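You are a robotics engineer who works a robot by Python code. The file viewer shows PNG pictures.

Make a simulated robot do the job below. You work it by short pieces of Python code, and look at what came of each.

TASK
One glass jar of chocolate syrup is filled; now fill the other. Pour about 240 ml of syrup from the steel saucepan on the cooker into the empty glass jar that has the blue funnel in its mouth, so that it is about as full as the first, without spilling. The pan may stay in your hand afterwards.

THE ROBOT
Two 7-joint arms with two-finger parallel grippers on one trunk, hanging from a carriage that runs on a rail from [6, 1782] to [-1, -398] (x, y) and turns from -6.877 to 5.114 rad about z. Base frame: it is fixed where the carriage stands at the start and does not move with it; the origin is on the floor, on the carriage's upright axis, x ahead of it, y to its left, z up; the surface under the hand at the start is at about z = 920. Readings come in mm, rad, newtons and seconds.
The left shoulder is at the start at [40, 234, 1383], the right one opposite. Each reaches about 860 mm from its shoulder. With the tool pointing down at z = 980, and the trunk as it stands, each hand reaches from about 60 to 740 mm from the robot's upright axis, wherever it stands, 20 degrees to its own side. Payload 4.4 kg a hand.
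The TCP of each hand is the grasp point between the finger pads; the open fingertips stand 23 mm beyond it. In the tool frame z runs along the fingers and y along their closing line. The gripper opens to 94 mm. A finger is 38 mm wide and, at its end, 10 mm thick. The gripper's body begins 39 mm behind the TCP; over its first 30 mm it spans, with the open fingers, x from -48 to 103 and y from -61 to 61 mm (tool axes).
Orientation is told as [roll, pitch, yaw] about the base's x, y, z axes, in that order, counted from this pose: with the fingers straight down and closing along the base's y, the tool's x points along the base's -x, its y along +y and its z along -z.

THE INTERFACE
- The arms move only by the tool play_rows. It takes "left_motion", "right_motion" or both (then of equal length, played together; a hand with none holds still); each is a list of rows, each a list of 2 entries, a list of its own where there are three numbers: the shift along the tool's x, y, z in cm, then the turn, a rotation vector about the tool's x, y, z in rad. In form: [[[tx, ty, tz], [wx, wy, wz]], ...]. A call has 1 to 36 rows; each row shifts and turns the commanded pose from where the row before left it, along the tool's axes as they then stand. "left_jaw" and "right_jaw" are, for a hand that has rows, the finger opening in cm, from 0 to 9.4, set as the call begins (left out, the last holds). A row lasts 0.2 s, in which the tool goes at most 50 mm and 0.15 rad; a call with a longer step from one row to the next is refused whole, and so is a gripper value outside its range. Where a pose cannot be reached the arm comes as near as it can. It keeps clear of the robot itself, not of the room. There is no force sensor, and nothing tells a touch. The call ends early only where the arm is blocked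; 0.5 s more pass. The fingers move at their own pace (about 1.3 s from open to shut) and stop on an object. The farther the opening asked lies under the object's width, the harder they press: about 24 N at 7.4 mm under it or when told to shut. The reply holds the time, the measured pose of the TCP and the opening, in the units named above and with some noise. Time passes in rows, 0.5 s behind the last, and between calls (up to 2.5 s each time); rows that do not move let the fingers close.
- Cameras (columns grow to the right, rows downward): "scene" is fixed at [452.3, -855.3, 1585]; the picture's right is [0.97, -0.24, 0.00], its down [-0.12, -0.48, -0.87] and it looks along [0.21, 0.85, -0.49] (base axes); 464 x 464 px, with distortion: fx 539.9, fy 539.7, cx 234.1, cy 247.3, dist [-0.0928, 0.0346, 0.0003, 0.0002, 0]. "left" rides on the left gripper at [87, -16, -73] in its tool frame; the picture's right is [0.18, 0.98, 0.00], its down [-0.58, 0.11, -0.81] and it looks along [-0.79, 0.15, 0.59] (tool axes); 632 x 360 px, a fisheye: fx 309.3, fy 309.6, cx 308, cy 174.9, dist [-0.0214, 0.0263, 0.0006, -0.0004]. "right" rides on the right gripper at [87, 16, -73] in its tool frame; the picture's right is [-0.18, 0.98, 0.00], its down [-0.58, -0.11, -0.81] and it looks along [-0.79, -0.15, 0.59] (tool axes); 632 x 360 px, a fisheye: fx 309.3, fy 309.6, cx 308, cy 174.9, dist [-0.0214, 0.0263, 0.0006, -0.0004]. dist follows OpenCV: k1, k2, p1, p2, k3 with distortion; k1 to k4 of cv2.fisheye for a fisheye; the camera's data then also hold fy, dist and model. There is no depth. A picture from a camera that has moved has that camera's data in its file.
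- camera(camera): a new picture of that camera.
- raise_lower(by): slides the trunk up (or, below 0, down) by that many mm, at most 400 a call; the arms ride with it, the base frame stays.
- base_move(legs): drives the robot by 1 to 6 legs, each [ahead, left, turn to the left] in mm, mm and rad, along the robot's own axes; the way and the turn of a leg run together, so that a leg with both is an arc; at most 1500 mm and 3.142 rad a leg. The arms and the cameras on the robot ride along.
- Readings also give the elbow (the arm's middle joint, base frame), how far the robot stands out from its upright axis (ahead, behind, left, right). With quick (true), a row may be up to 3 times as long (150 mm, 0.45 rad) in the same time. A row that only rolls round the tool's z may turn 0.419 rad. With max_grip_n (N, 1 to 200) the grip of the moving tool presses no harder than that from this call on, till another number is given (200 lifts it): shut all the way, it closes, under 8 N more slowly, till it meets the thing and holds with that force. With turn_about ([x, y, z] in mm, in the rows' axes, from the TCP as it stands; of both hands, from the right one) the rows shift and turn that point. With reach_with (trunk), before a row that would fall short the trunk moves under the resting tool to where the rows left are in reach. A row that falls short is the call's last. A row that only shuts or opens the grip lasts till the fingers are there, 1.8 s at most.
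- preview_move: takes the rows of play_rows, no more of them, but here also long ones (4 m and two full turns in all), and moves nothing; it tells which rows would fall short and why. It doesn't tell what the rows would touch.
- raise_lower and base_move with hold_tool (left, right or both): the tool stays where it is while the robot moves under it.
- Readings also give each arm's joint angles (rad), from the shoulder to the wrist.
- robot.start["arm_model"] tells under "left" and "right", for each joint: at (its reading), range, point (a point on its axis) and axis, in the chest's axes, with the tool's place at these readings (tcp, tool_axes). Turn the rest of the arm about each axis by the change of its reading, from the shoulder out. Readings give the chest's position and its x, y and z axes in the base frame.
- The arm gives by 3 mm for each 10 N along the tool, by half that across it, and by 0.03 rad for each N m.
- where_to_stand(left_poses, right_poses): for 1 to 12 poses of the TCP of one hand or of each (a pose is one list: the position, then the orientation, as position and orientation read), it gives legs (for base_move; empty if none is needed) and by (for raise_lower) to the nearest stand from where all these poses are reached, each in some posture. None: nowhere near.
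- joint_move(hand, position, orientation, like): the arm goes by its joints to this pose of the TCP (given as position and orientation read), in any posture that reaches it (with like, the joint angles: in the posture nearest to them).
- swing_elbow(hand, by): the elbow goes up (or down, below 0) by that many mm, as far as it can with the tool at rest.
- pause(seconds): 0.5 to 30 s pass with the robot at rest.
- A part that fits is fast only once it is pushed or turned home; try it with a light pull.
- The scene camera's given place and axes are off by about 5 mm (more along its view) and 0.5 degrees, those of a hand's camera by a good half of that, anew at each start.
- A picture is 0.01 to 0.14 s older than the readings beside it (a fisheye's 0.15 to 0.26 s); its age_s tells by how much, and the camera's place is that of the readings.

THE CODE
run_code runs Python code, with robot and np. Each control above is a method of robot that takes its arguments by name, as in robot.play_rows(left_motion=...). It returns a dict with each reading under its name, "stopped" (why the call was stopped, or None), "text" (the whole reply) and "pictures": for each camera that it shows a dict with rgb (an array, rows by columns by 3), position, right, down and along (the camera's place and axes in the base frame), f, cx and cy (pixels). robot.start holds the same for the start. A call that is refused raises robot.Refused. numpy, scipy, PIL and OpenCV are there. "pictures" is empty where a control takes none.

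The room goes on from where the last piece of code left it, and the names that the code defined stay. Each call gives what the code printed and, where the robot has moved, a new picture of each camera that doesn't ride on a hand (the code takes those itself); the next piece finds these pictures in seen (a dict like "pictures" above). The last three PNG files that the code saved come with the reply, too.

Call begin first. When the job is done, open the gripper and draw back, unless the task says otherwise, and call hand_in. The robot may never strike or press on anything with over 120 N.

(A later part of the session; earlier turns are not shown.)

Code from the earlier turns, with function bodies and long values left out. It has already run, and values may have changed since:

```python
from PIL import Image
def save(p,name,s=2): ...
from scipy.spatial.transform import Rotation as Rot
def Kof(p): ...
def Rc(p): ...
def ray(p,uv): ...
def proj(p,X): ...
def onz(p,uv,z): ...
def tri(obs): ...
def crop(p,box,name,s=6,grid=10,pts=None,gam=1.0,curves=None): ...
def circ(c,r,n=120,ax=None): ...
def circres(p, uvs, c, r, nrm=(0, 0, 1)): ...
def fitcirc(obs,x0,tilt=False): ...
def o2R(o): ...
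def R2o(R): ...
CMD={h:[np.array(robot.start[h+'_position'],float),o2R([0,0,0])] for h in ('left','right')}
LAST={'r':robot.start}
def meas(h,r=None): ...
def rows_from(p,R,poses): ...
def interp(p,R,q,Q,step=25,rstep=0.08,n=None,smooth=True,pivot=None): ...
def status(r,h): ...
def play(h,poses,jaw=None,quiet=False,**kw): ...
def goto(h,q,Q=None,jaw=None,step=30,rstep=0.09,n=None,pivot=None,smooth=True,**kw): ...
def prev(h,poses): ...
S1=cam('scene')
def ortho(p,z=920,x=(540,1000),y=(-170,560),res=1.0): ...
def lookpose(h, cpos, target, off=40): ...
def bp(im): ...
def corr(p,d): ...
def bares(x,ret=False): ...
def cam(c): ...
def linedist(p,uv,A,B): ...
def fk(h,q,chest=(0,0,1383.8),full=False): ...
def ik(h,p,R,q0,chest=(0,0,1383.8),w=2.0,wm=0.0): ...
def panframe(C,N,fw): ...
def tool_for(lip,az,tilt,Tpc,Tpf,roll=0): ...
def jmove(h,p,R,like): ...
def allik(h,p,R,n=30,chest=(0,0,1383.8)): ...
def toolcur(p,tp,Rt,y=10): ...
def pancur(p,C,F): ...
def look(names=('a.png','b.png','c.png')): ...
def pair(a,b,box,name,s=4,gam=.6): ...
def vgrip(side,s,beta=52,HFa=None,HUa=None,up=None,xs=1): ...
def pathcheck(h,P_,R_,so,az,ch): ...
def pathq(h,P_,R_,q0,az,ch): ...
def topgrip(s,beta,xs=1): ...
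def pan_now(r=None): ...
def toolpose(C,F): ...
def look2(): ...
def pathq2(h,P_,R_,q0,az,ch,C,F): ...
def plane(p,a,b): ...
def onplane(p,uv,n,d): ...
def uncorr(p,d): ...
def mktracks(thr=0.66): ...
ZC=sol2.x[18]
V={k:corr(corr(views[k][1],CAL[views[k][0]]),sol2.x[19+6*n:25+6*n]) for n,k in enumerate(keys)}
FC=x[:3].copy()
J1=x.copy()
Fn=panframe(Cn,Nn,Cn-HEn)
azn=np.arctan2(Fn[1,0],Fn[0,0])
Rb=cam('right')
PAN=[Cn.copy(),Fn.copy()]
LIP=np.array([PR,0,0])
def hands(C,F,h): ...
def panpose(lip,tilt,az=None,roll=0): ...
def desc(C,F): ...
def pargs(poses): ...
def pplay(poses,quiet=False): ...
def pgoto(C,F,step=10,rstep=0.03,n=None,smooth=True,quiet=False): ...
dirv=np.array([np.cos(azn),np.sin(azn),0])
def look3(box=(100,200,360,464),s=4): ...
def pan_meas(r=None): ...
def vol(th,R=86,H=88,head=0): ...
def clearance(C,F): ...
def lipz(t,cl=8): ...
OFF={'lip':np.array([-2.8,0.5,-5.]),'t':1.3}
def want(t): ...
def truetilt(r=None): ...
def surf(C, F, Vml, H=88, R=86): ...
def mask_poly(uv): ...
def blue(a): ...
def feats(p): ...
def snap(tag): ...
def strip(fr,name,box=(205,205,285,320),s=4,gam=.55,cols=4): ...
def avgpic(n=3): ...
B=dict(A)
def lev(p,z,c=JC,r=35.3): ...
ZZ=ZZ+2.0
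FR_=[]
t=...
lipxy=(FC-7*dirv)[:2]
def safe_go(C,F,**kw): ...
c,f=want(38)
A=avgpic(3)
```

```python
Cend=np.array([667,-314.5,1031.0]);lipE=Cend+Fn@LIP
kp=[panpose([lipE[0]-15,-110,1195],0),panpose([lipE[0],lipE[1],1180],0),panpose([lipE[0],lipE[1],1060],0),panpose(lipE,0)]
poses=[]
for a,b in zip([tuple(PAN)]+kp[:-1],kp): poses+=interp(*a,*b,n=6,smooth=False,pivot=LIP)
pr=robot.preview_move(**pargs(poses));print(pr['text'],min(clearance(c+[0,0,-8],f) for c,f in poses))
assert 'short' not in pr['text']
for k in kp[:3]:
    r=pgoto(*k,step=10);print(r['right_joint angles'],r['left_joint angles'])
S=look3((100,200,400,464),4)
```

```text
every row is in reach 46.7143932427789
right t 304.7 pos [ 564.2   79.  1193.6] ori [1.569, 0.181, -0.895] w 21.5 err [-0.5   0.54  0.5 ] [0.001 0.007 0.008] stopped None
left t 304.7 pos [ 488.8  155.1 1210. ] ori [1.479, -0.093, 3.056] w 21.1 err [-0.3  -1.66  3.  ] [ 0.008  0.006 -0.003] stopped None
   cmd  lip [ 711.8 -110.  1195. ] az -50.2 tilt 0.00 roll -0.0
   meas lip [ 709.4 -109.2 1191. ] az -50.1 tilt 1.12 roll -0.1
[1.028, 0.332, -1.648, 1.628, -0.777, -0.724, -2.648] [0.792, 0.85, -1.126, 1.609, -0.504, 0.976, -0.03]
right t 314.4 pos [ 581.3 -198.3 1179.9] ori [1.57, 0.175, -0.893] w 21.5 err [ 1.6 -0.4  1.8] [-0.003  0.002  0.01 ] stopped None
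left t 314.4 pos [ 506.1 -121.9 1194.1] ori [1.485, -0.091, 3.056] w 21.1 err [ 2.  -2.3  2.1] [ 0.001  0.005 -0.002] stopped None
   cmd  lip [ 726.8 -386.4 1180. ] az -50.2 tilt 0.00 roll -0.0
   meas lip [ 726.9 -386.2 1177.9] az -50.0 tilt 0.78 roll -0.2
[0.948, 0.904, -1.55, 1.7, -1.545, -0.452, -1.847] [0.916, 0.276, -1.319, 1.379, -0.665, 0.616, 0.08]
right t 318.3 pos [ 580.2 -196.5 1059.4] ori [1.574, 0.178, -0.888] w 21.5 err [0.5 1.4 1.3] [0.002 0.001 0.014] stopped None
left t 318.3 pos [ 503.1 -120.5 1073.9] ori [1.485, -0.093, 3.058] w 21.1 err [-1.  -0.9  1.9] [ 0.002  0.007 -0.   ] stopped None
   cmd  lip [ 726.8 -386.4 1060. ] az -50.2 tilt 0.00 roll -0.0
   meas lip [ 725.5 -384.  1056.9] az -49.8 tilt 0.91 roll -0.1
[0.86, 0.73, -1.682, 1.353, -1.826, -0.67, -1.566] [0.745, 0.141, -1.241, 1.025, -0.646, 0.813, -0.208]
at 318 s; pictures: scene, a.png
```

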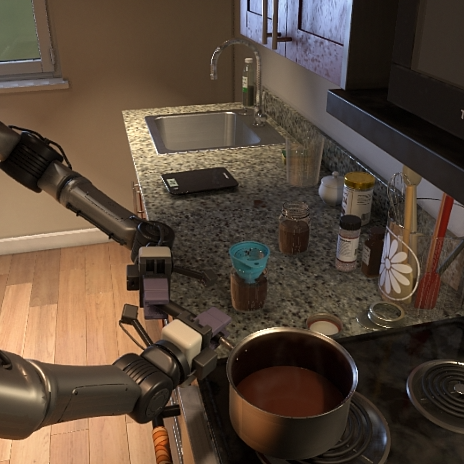

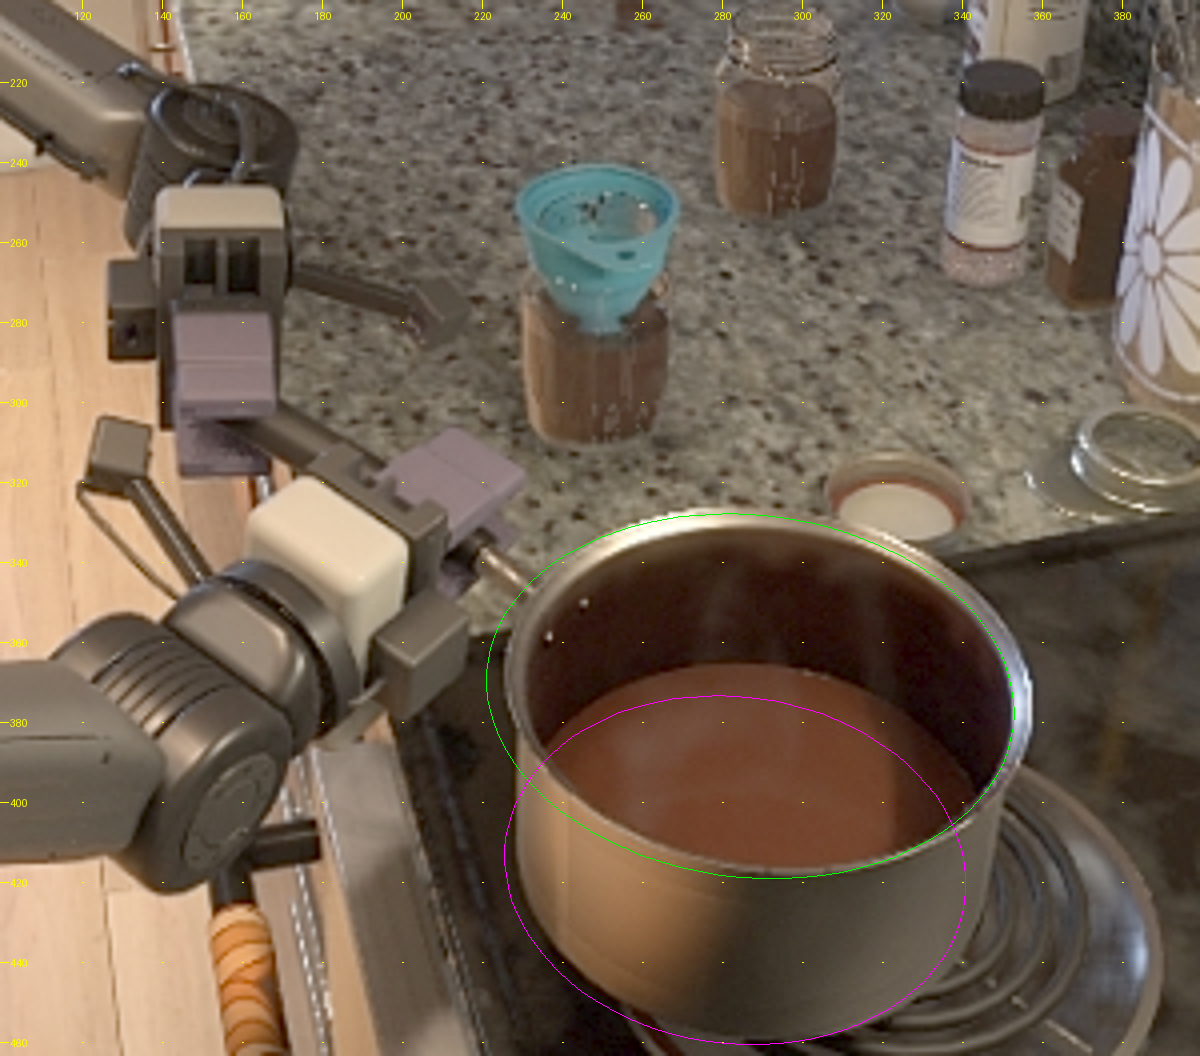

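```python
lipE2=lipE+[-5,-1,0]
r=pgoto(*panpose(lipE2+[0,0,10],0),n=8)
r=pgoto(*panpose(lipE2+[0,0,2],0),n=6)
r=pgoto(*panpose(lipE2+[0,0,-2],0),n=5)
S=cam('scene');S_rest=S
crop(S,(100,240,400,464),'a.png',4,gam=.6,grid=20,curves=pancur(S,Cend+[-1,0,0],Fn))
```

```text
right t 320.2 pos [ 577.7 -196.7 1040.3] ori [1.575, 0.18, -0.889] w 21.5 err [3.  2.2 1.2] [0.004 0.002 0.013] stopped None
left t 320.2 pos [ 500.1 -121.4 1055.9] ori [1.482, -0.093, 3.056] w 21.1 err [ 1.  -0.8  2.9] [ 0.005  0.007 -0.002] stopped None
   cmd  lip [ 721.8 -387.4 1041. ] az -50.2 tilt 0.00 roll -0.0
   meas lip [ 722.4 -384.8 1037.8] az -49.9 tilt 1.02 roll -0.0
right t 321.6 pos [ 575.  -197.  1031.8] ori [1.576, 0.178, -0.892] w 21.5 err [0.3 1.9 0.7] [ 0.003 -0.     0.01 ] stopped None
left t 321.6 pos [ 499.1 -122.5 1046.9] ori [1.484, -0.093, 3.056] w 21.1 err [ 0.  -1.9  1.9] [ 0.003  0.007 -0.002] stopped None
   cmd  lip [ 721.8 -387.4 1033. ] az -50.2 tilt 0.00 roll -0.0
   meas lip [ 720.2 -385.8 1029.5] az -50.0 tilt 0.93 roll -0.0
right t 322.9 pos [ 575.5 -197.  1029.7] ori [1.574, 0.17, -0.89] w 21.5 err [0.8 1.9 2.6] [-0.005 -0.004  0.012] stopped None
left t 322.9 pos [ 500.  -121.8 1043.6] ori [1.49, -0.086, 3.055] w 21.1 err [ 0.9 -1.2  2.6] [-0.004  0.    -0.003] stopped None
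   cmd  lip [ 721.8 -387.4 1029. ] az -50.2 tilt 0.00 roll -0.0
   meas lip [ 721.2 -385.4 1029.3] az -50.0 tilt 0.43 roll -0.1
at 323 s; pictures: scene, a.png
```

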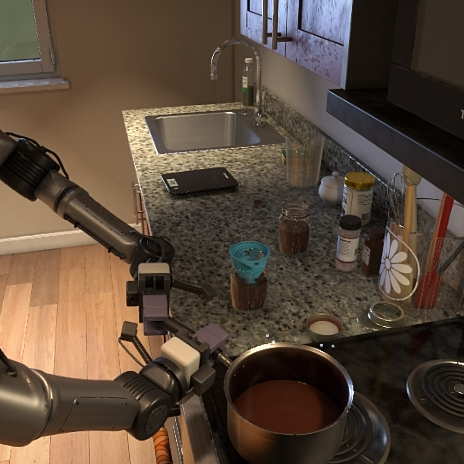

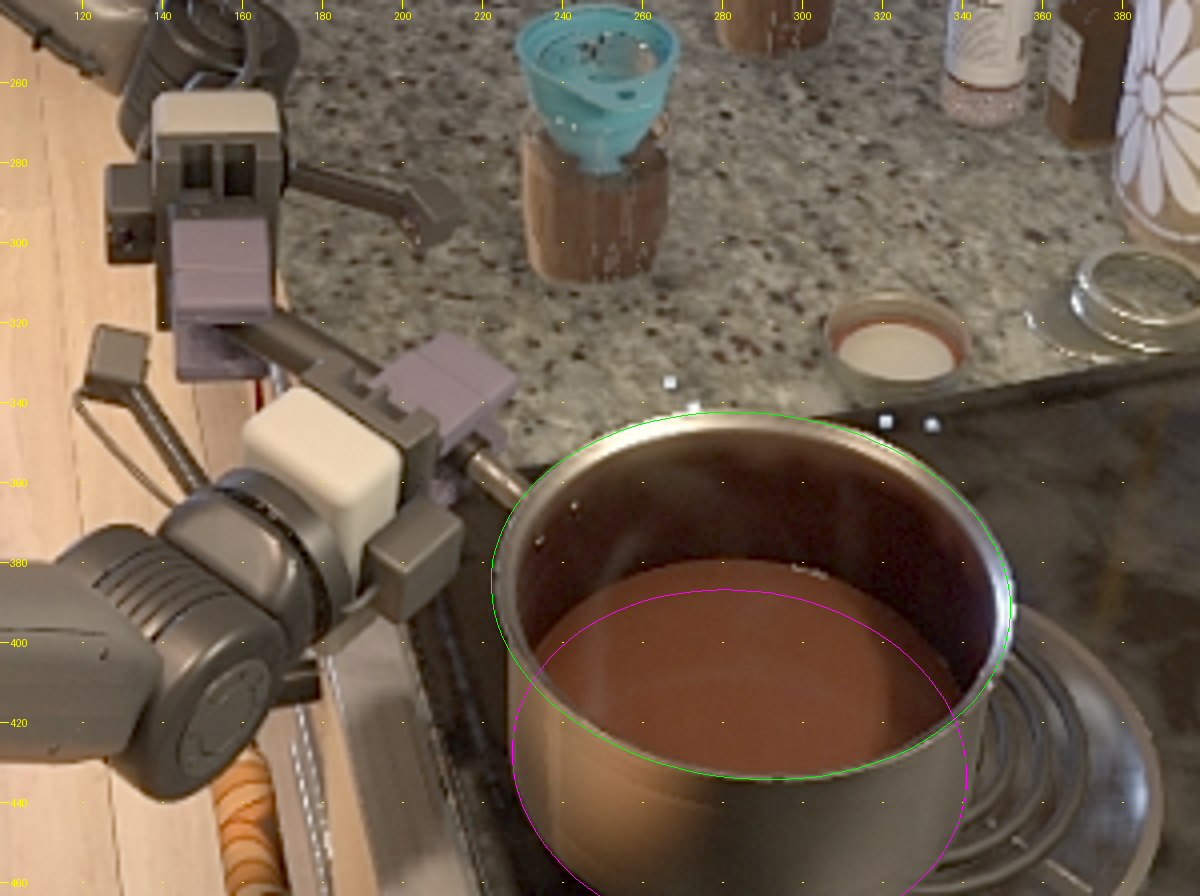

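```python
r=pgoto(*panpose(lipE2+[0,0,-3.5],0),n=3)
r=play('left',[tuple(CMD['left'])]*5,jaw=5.0)
r=play('right',[tuple(CMD['right'])]*6,jaw=3.4)
LAST['r']=robot.pause(seconds=2)
S=cam('scene');R=cam('right')
crop(S,(100,240,400,464),'a.png',4,gam=.6,grid=20,curves=pancur(S,Cend+[-1,0,0],Fn))
pair(Rb,R,(200,0,430,230),'b.png',2.5)
```

```text
right t 323.6 pos [ 577.9 -197.3 1028.3] ori [1.574, 0.17, -0.889] w 21.5 err [3.2 1.6 2.7] [-0.005 -0.004  0.013] stopped None
left t 323.6 pos [ 501.  -122.7 1043.2] ori [1.491, -0.082, 3.057] w 21.1 err [ 1.9 -2.1  3.7] [-0.005 -0.004 -0.001] stopped None
   cmd  lip [ 721.8 -387.4 1027.5] az -50.2 tilt 0.00 roll -0.0
   meas lip [ 723.2 -385.7 1028.9] az -49.9 tilt 0.33 roll -0.0
left t 325.4 pos [ 497.6 -121.2 1040.6] ori [1.491, -0.082, 3.057] w 50.0 err [-1.5 -0.6  1.1] [-0.005 -0.004 -0.001] stopped None
right t 327.9 pos [ 578.5 -200.6 1026.9] ori [1.577, 0.175, -0.894] w 34.3 err [ 3.8 -1.7  1.3] [ 0.001 -0.003  0.007] stopped None
at 330 s; pictures: scene, a.png, b.png
```

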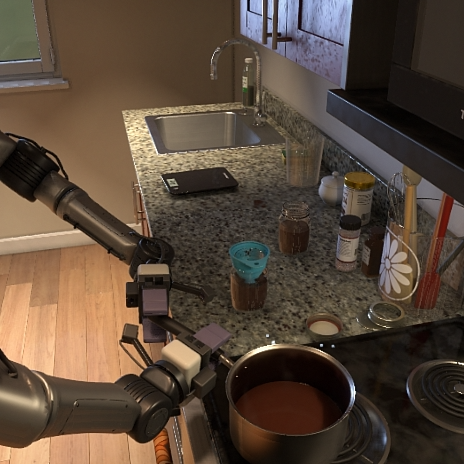

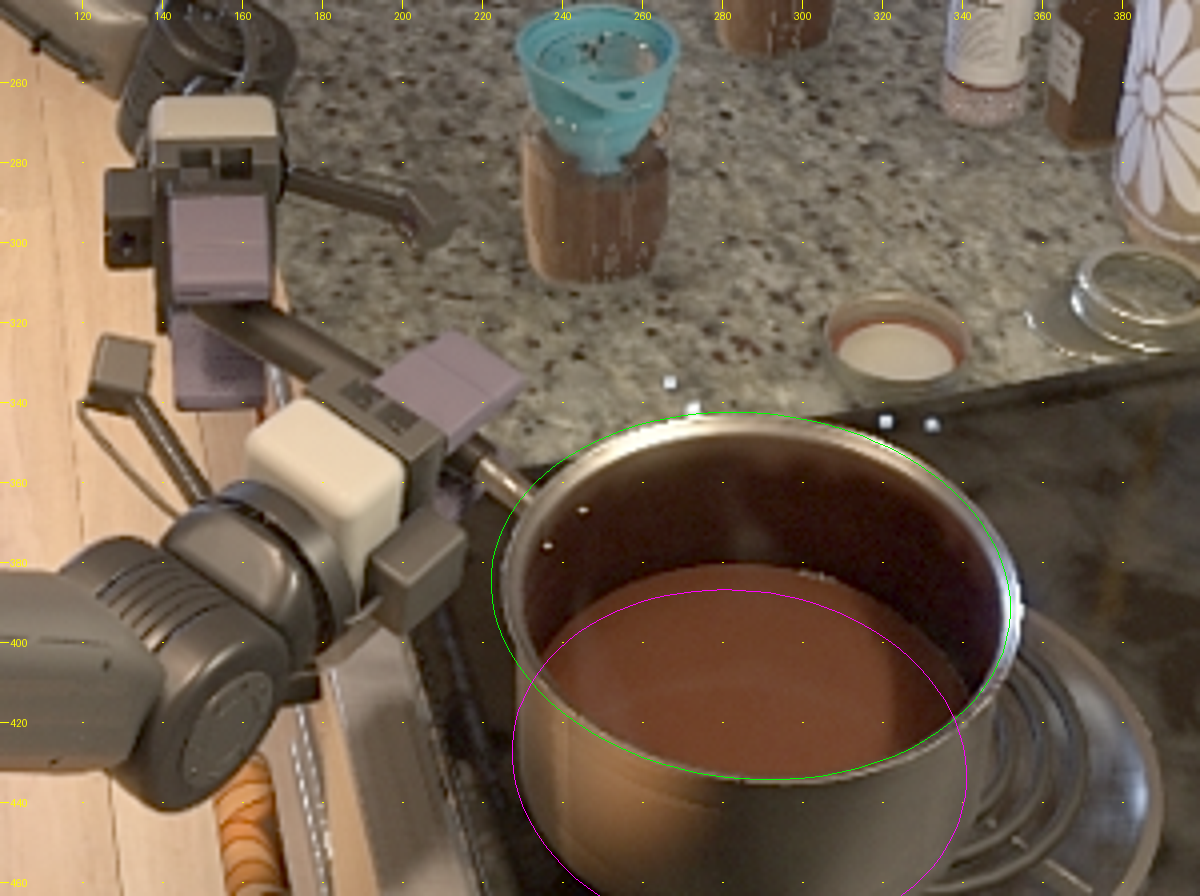

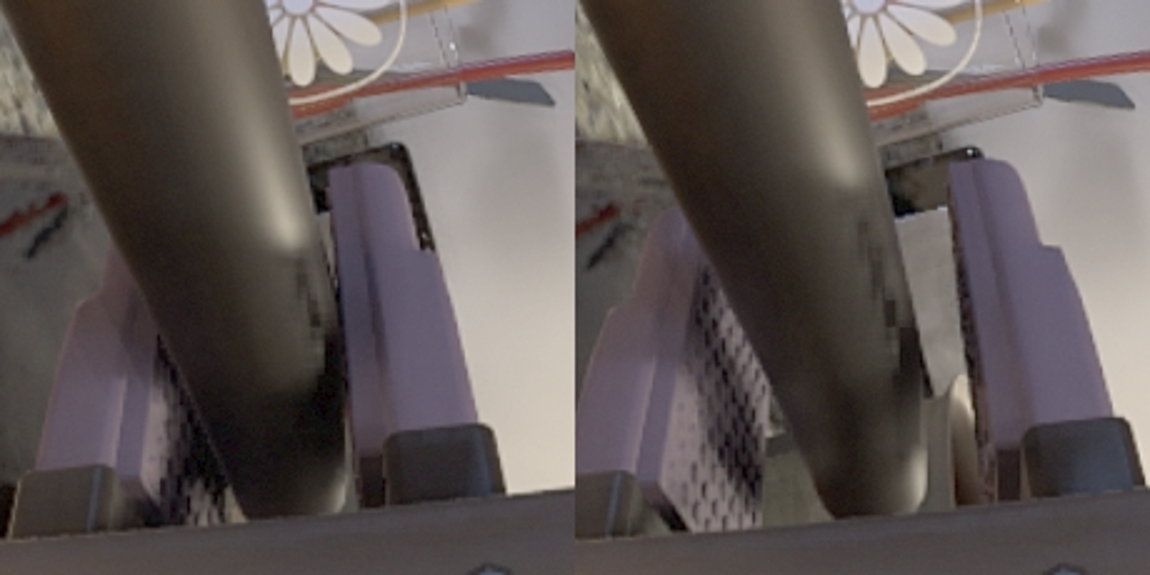

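```python
r=goto('left',CMD['left'][0]-CMD['left'][1][:,2]*90,step=12)
r=play('right',[tuple(CMD['right'])]*3,jaw=5.5)
r=goto('right',CMD['right'][0]-CMD['right'][1][:,2]*120,step=12)
r=goto('right',[410,-330,1200],jaw=9.4)
r=goto('left',[450,150,1230],jaw=9.4)
print(r['left_joint angles'],r['right_joint angles'])
q,Q=lookpose('left',np.array([470,230,1120.]),[790,140,975]);print(q,R2o(Q))
prev('left',[(np.array([480,200,1220.]),Q),(q,Q)])
q2,Q2=lookpose('right',np.array([440,90,1150.]),[790,140,975]);print(q2,R2o(Q2))
prev('right',[(np.array([450,-150,1230.]),Q2),(q2,Q2)])
```

```text
left t 333.2 pos [ 506.7  -31.1 1048.5] ori [1.491, -0.082, 3.058] w 50.0 err [-0.54   0.191  1.406] [-0.005 -0.004  0.   ] stopped None
right t 334.6 pos [ 578.6 -200.4 1026.9] ori [1.577, 0.175, -0.894] w 55.0 err [ 3.9 -1.5  1.3] [ 0.001 -0.003  0.007] stopped None
right t 338.0 pos [ 482.7 -275.2 1027. ] ori [1.575, 0.175, -0.897] w 55.0 err [ 2.189 -1.948  1.779] [-0.    -0.001  0.005] stopped None
right t 340.7 pos [ 414.  -330.3 1202.5] ori [1.575, 0.174, -0.897] w 93.9 err [ 4.  -0.3  2.5] [-0.001 -0.002  0.005] stopped None
left t 343.8 pos [ 450.3  150.  1232.3] ori [1.485, -0.083, 3.056] w 93.9 err [0.3 0.  2.3] [ 0.001 -0.003 -0.002] stopped None
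[0.752, 0.934, -1.108, 1.803, -0.511, 0.873, 0.003] [0.815, 1.431, -1.646, 2.072, -1.874, -0.66, -1.611]
[ 578.019  202.14  1093.36 ] [ 0.    -0.461 -0.396]
every row is in reach
[ 549.384  103.001 1118.061] [ 0.    -0.413  0.264]
right hand would fall short: row 2 (row 2: the arm would meet the other arm; short by 5.0 mm and 0.0 rad; the last pose is in reach with the trunk moved by -50.0 mm; with reach_with the robot looks for a place from which the rows are in reach)
at 344 s; pictures: scene
```

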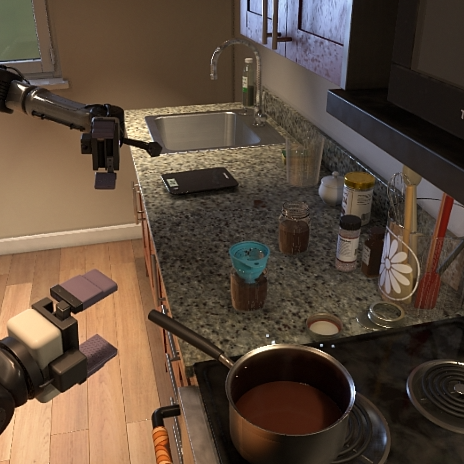

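```python
q,Q=lookpose('left',np.array([500,270,1130.]),[790,140,970],off=42)
hi=np.array([470,240,1250.])
ps_=interp(*CMD['left'],hi,Q,n=20,smooth=False)+[(q,Q)]
pr=prev('left',ps_)
if 'short' not in pr['text']:
    goto('left',hi,Q,rstep=0.12); r=goto('left',q,Q)
    Lf=cam('left');save(Lf,'a.png',2)
    rot=lambda n:Image.open(n).rotate(180).save(n)
    crop(Lf,(170,30,450,215),'b.png',5,gam=.6,grid=0,curves=[lev(Lf,ZC+64.8),lev(Lf,J1[2],J1[:2])]);rot('b.png')
    crop(Lf,(170,30,450,215),'c.png',5,gam=.6,grid=0);rot('c.png')
```

```text
every row is in reach
left t 350.7 pos [ 471.4  238.7 1250.7] ori [0.001, -0.371, -0.544] w 93.9 err [ 1.4 -1.3  0.7] [ 0.001 -0.    -0.   ] stopped None
left t 353.2 pos [ 600.7  228.6 1093.3] ori [0.001, -0.371, -0.545] w 93.9 err [ 0.369  0.538 -0.246] [ 0.001 -0.    -0.001] stopped None
at 353 s; pictures: scene, a.png, b.png, c.png
```

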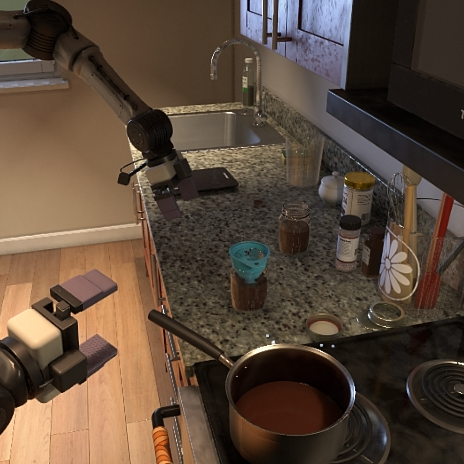

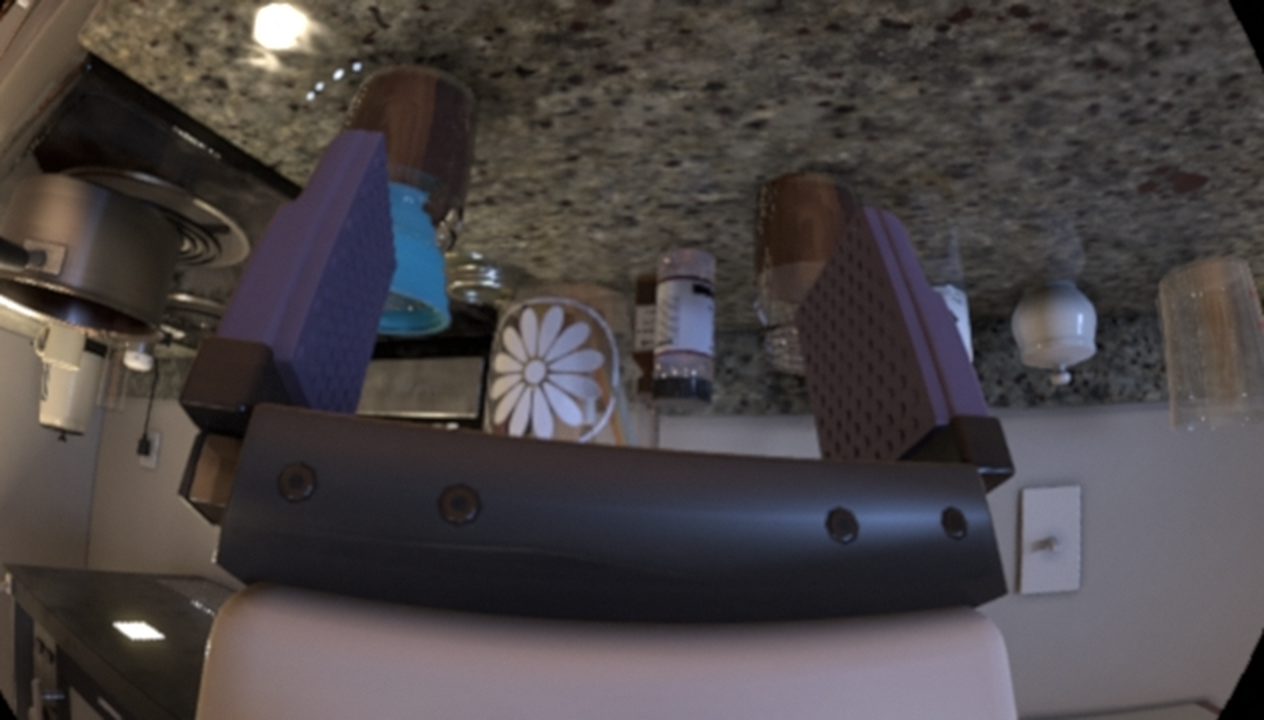

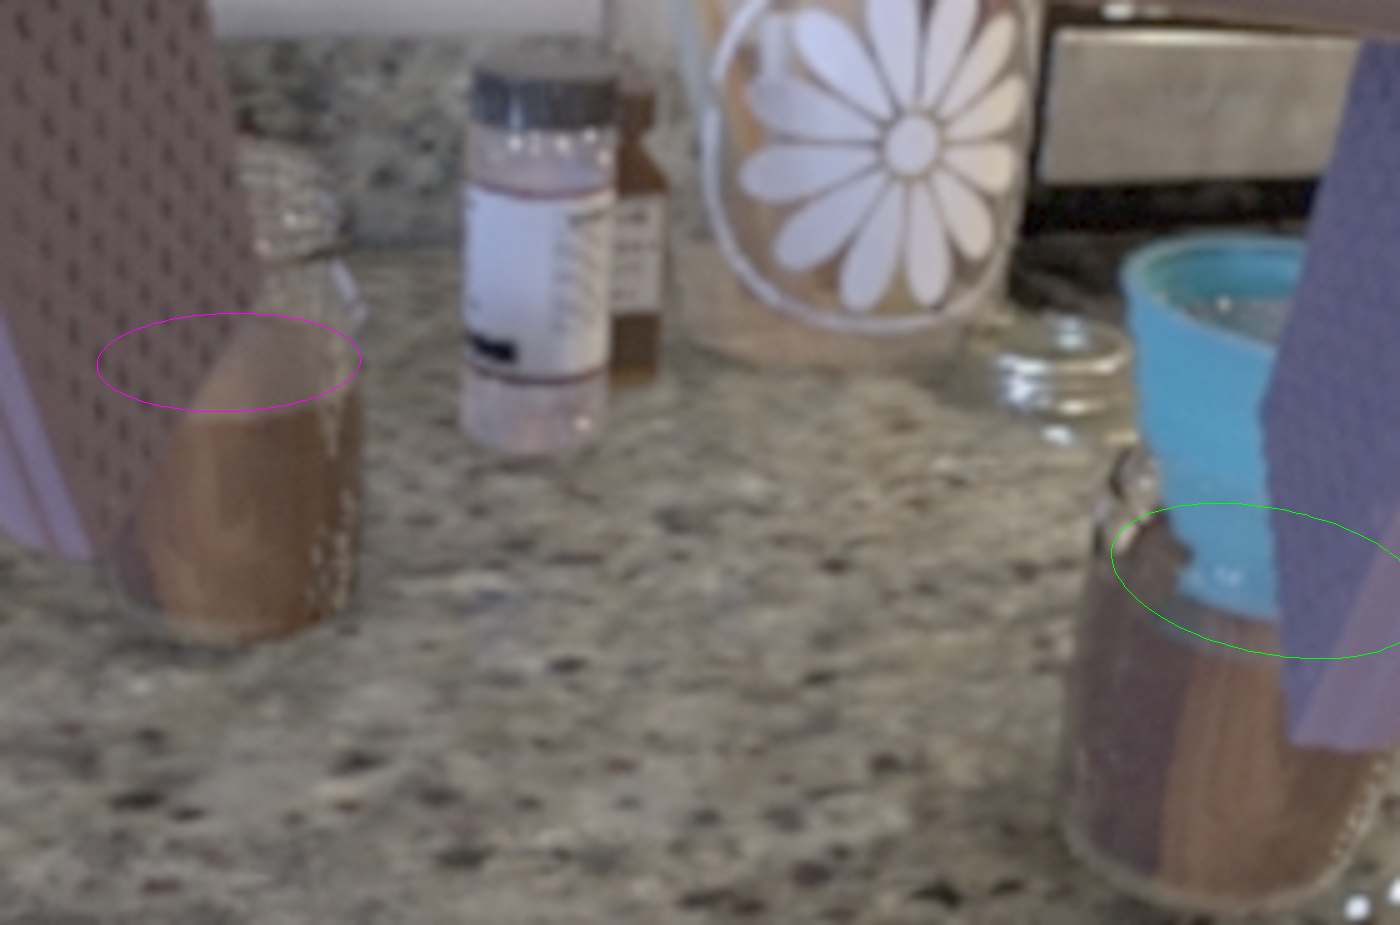

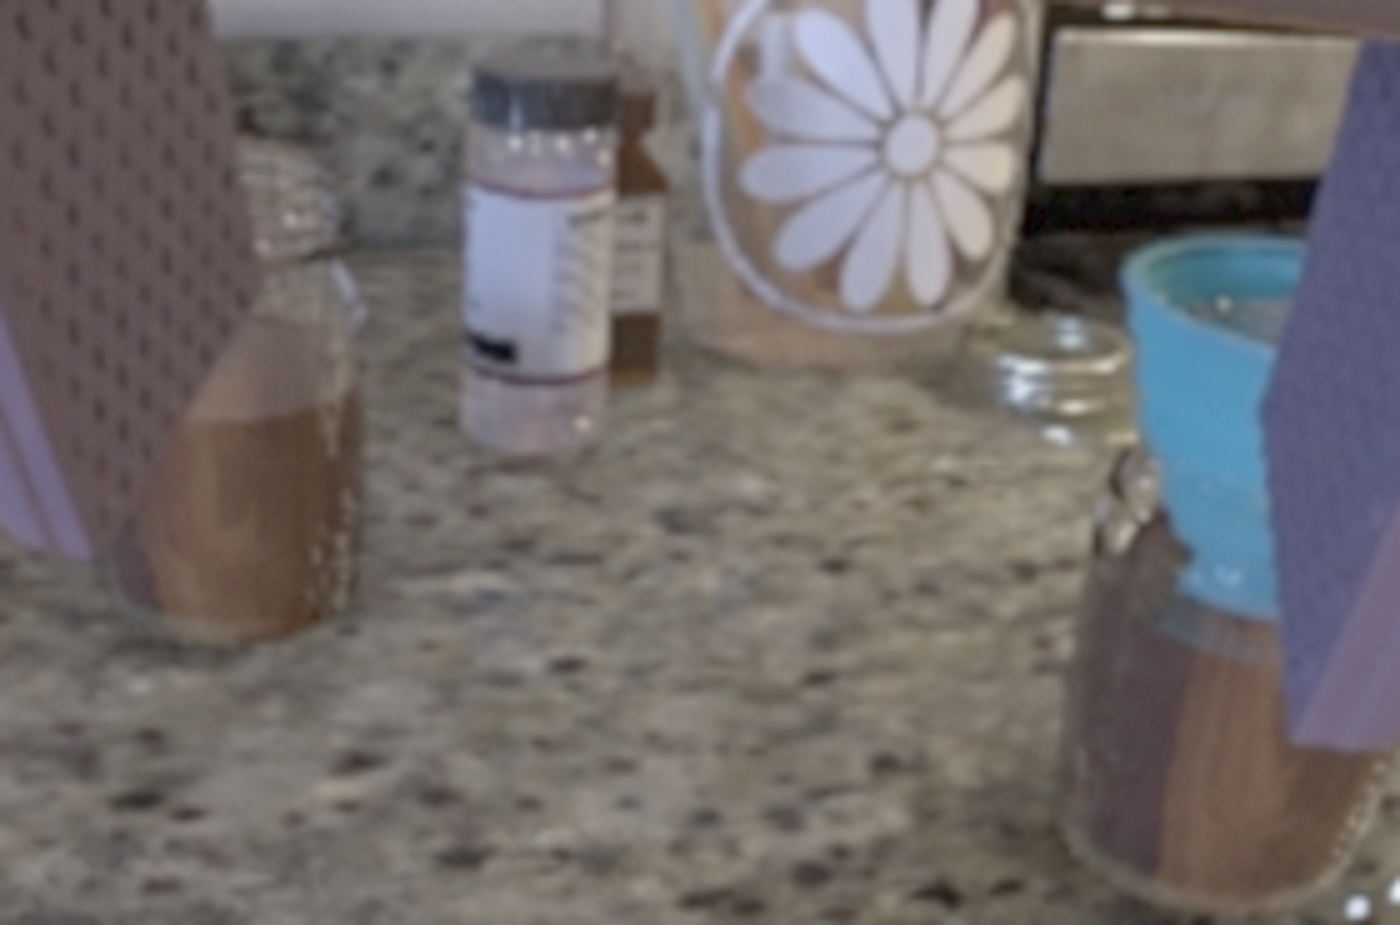

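```python
goto('left',[470,200,1200],[0,0,-0.35]);Lg=cam('left')
goto('left',[447,120,1310],[0,0,0])
Sg=avgpic(2)
a=np.hstack([V['L1']['rgb'][20:215,170:410],Lg['rgb'][20:215,170:410]])[::-1,::-1]
Image.fromarray((255*(a/255.)**.6).astype(np.uint8)).resize((1440,585),Image.BICUBIC).save('a.png')
pair(S1,Sg,(140,160,420,464),'b.png',2.7,gam=.7)
```

```text
left t 355.3 pos [ 470.   200.  1200.4] ori [0.0, 0.0, -0.351] w 93.9 err [0.  0.  0.4] [-0.    -0.    -0.001] stopped None
left t 357.3 pos [ 447.1  120.3 1311.9] ori [-0.007, -0.004, -0.003] w 93.9 err [0.1 0.3 1.9] [-0.007 -0.004 -0.003] stopped None
at 357 s; pictures: scene, a.png, b.png
```

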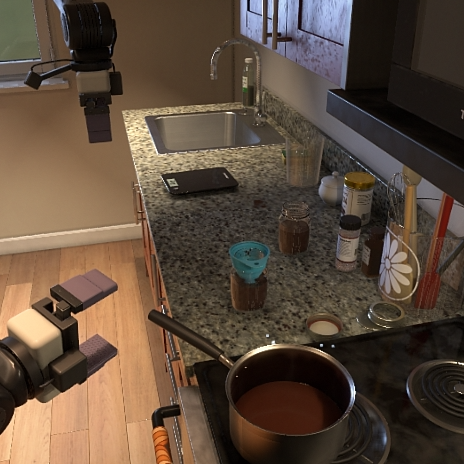

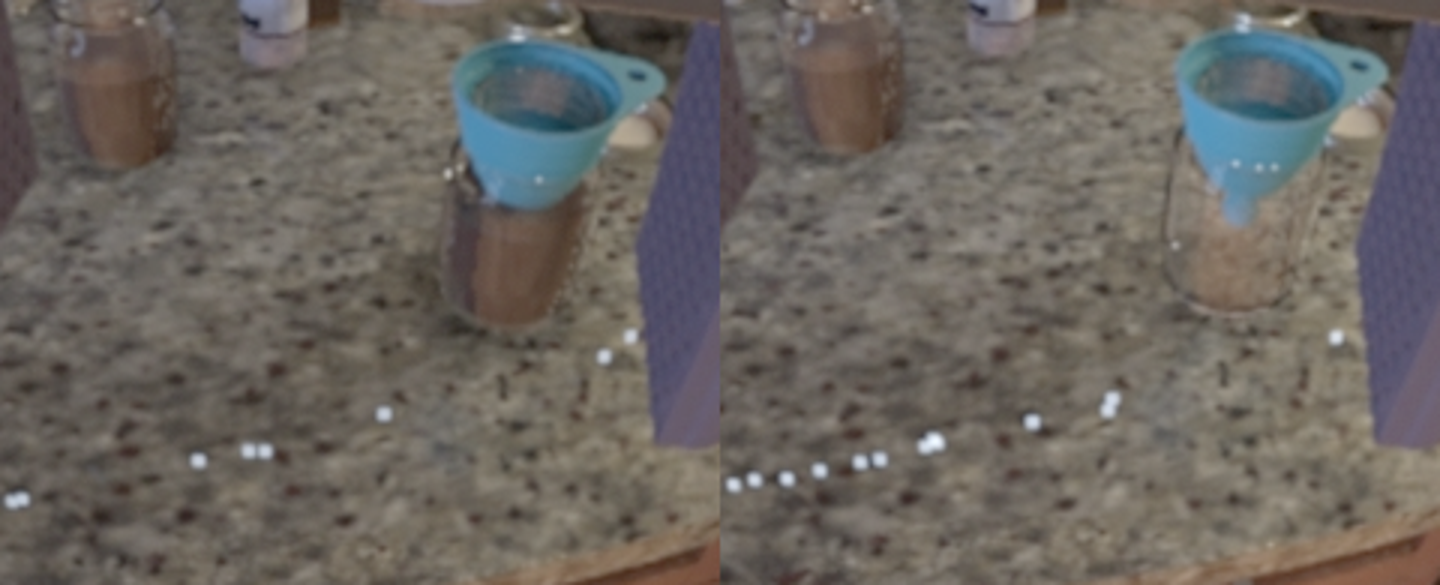

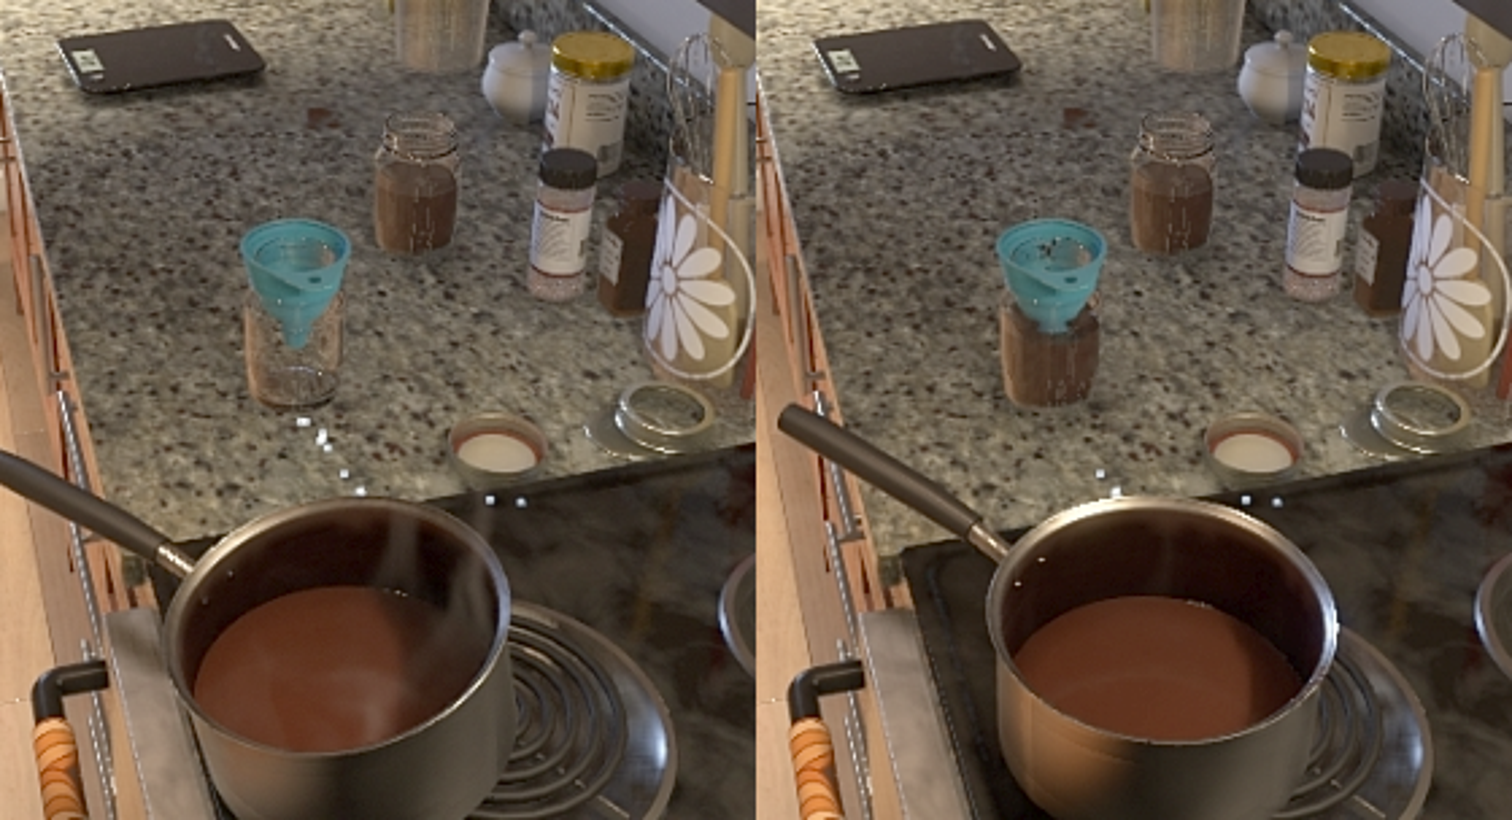

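Request:
hand_in()

```text
Handed in.
```

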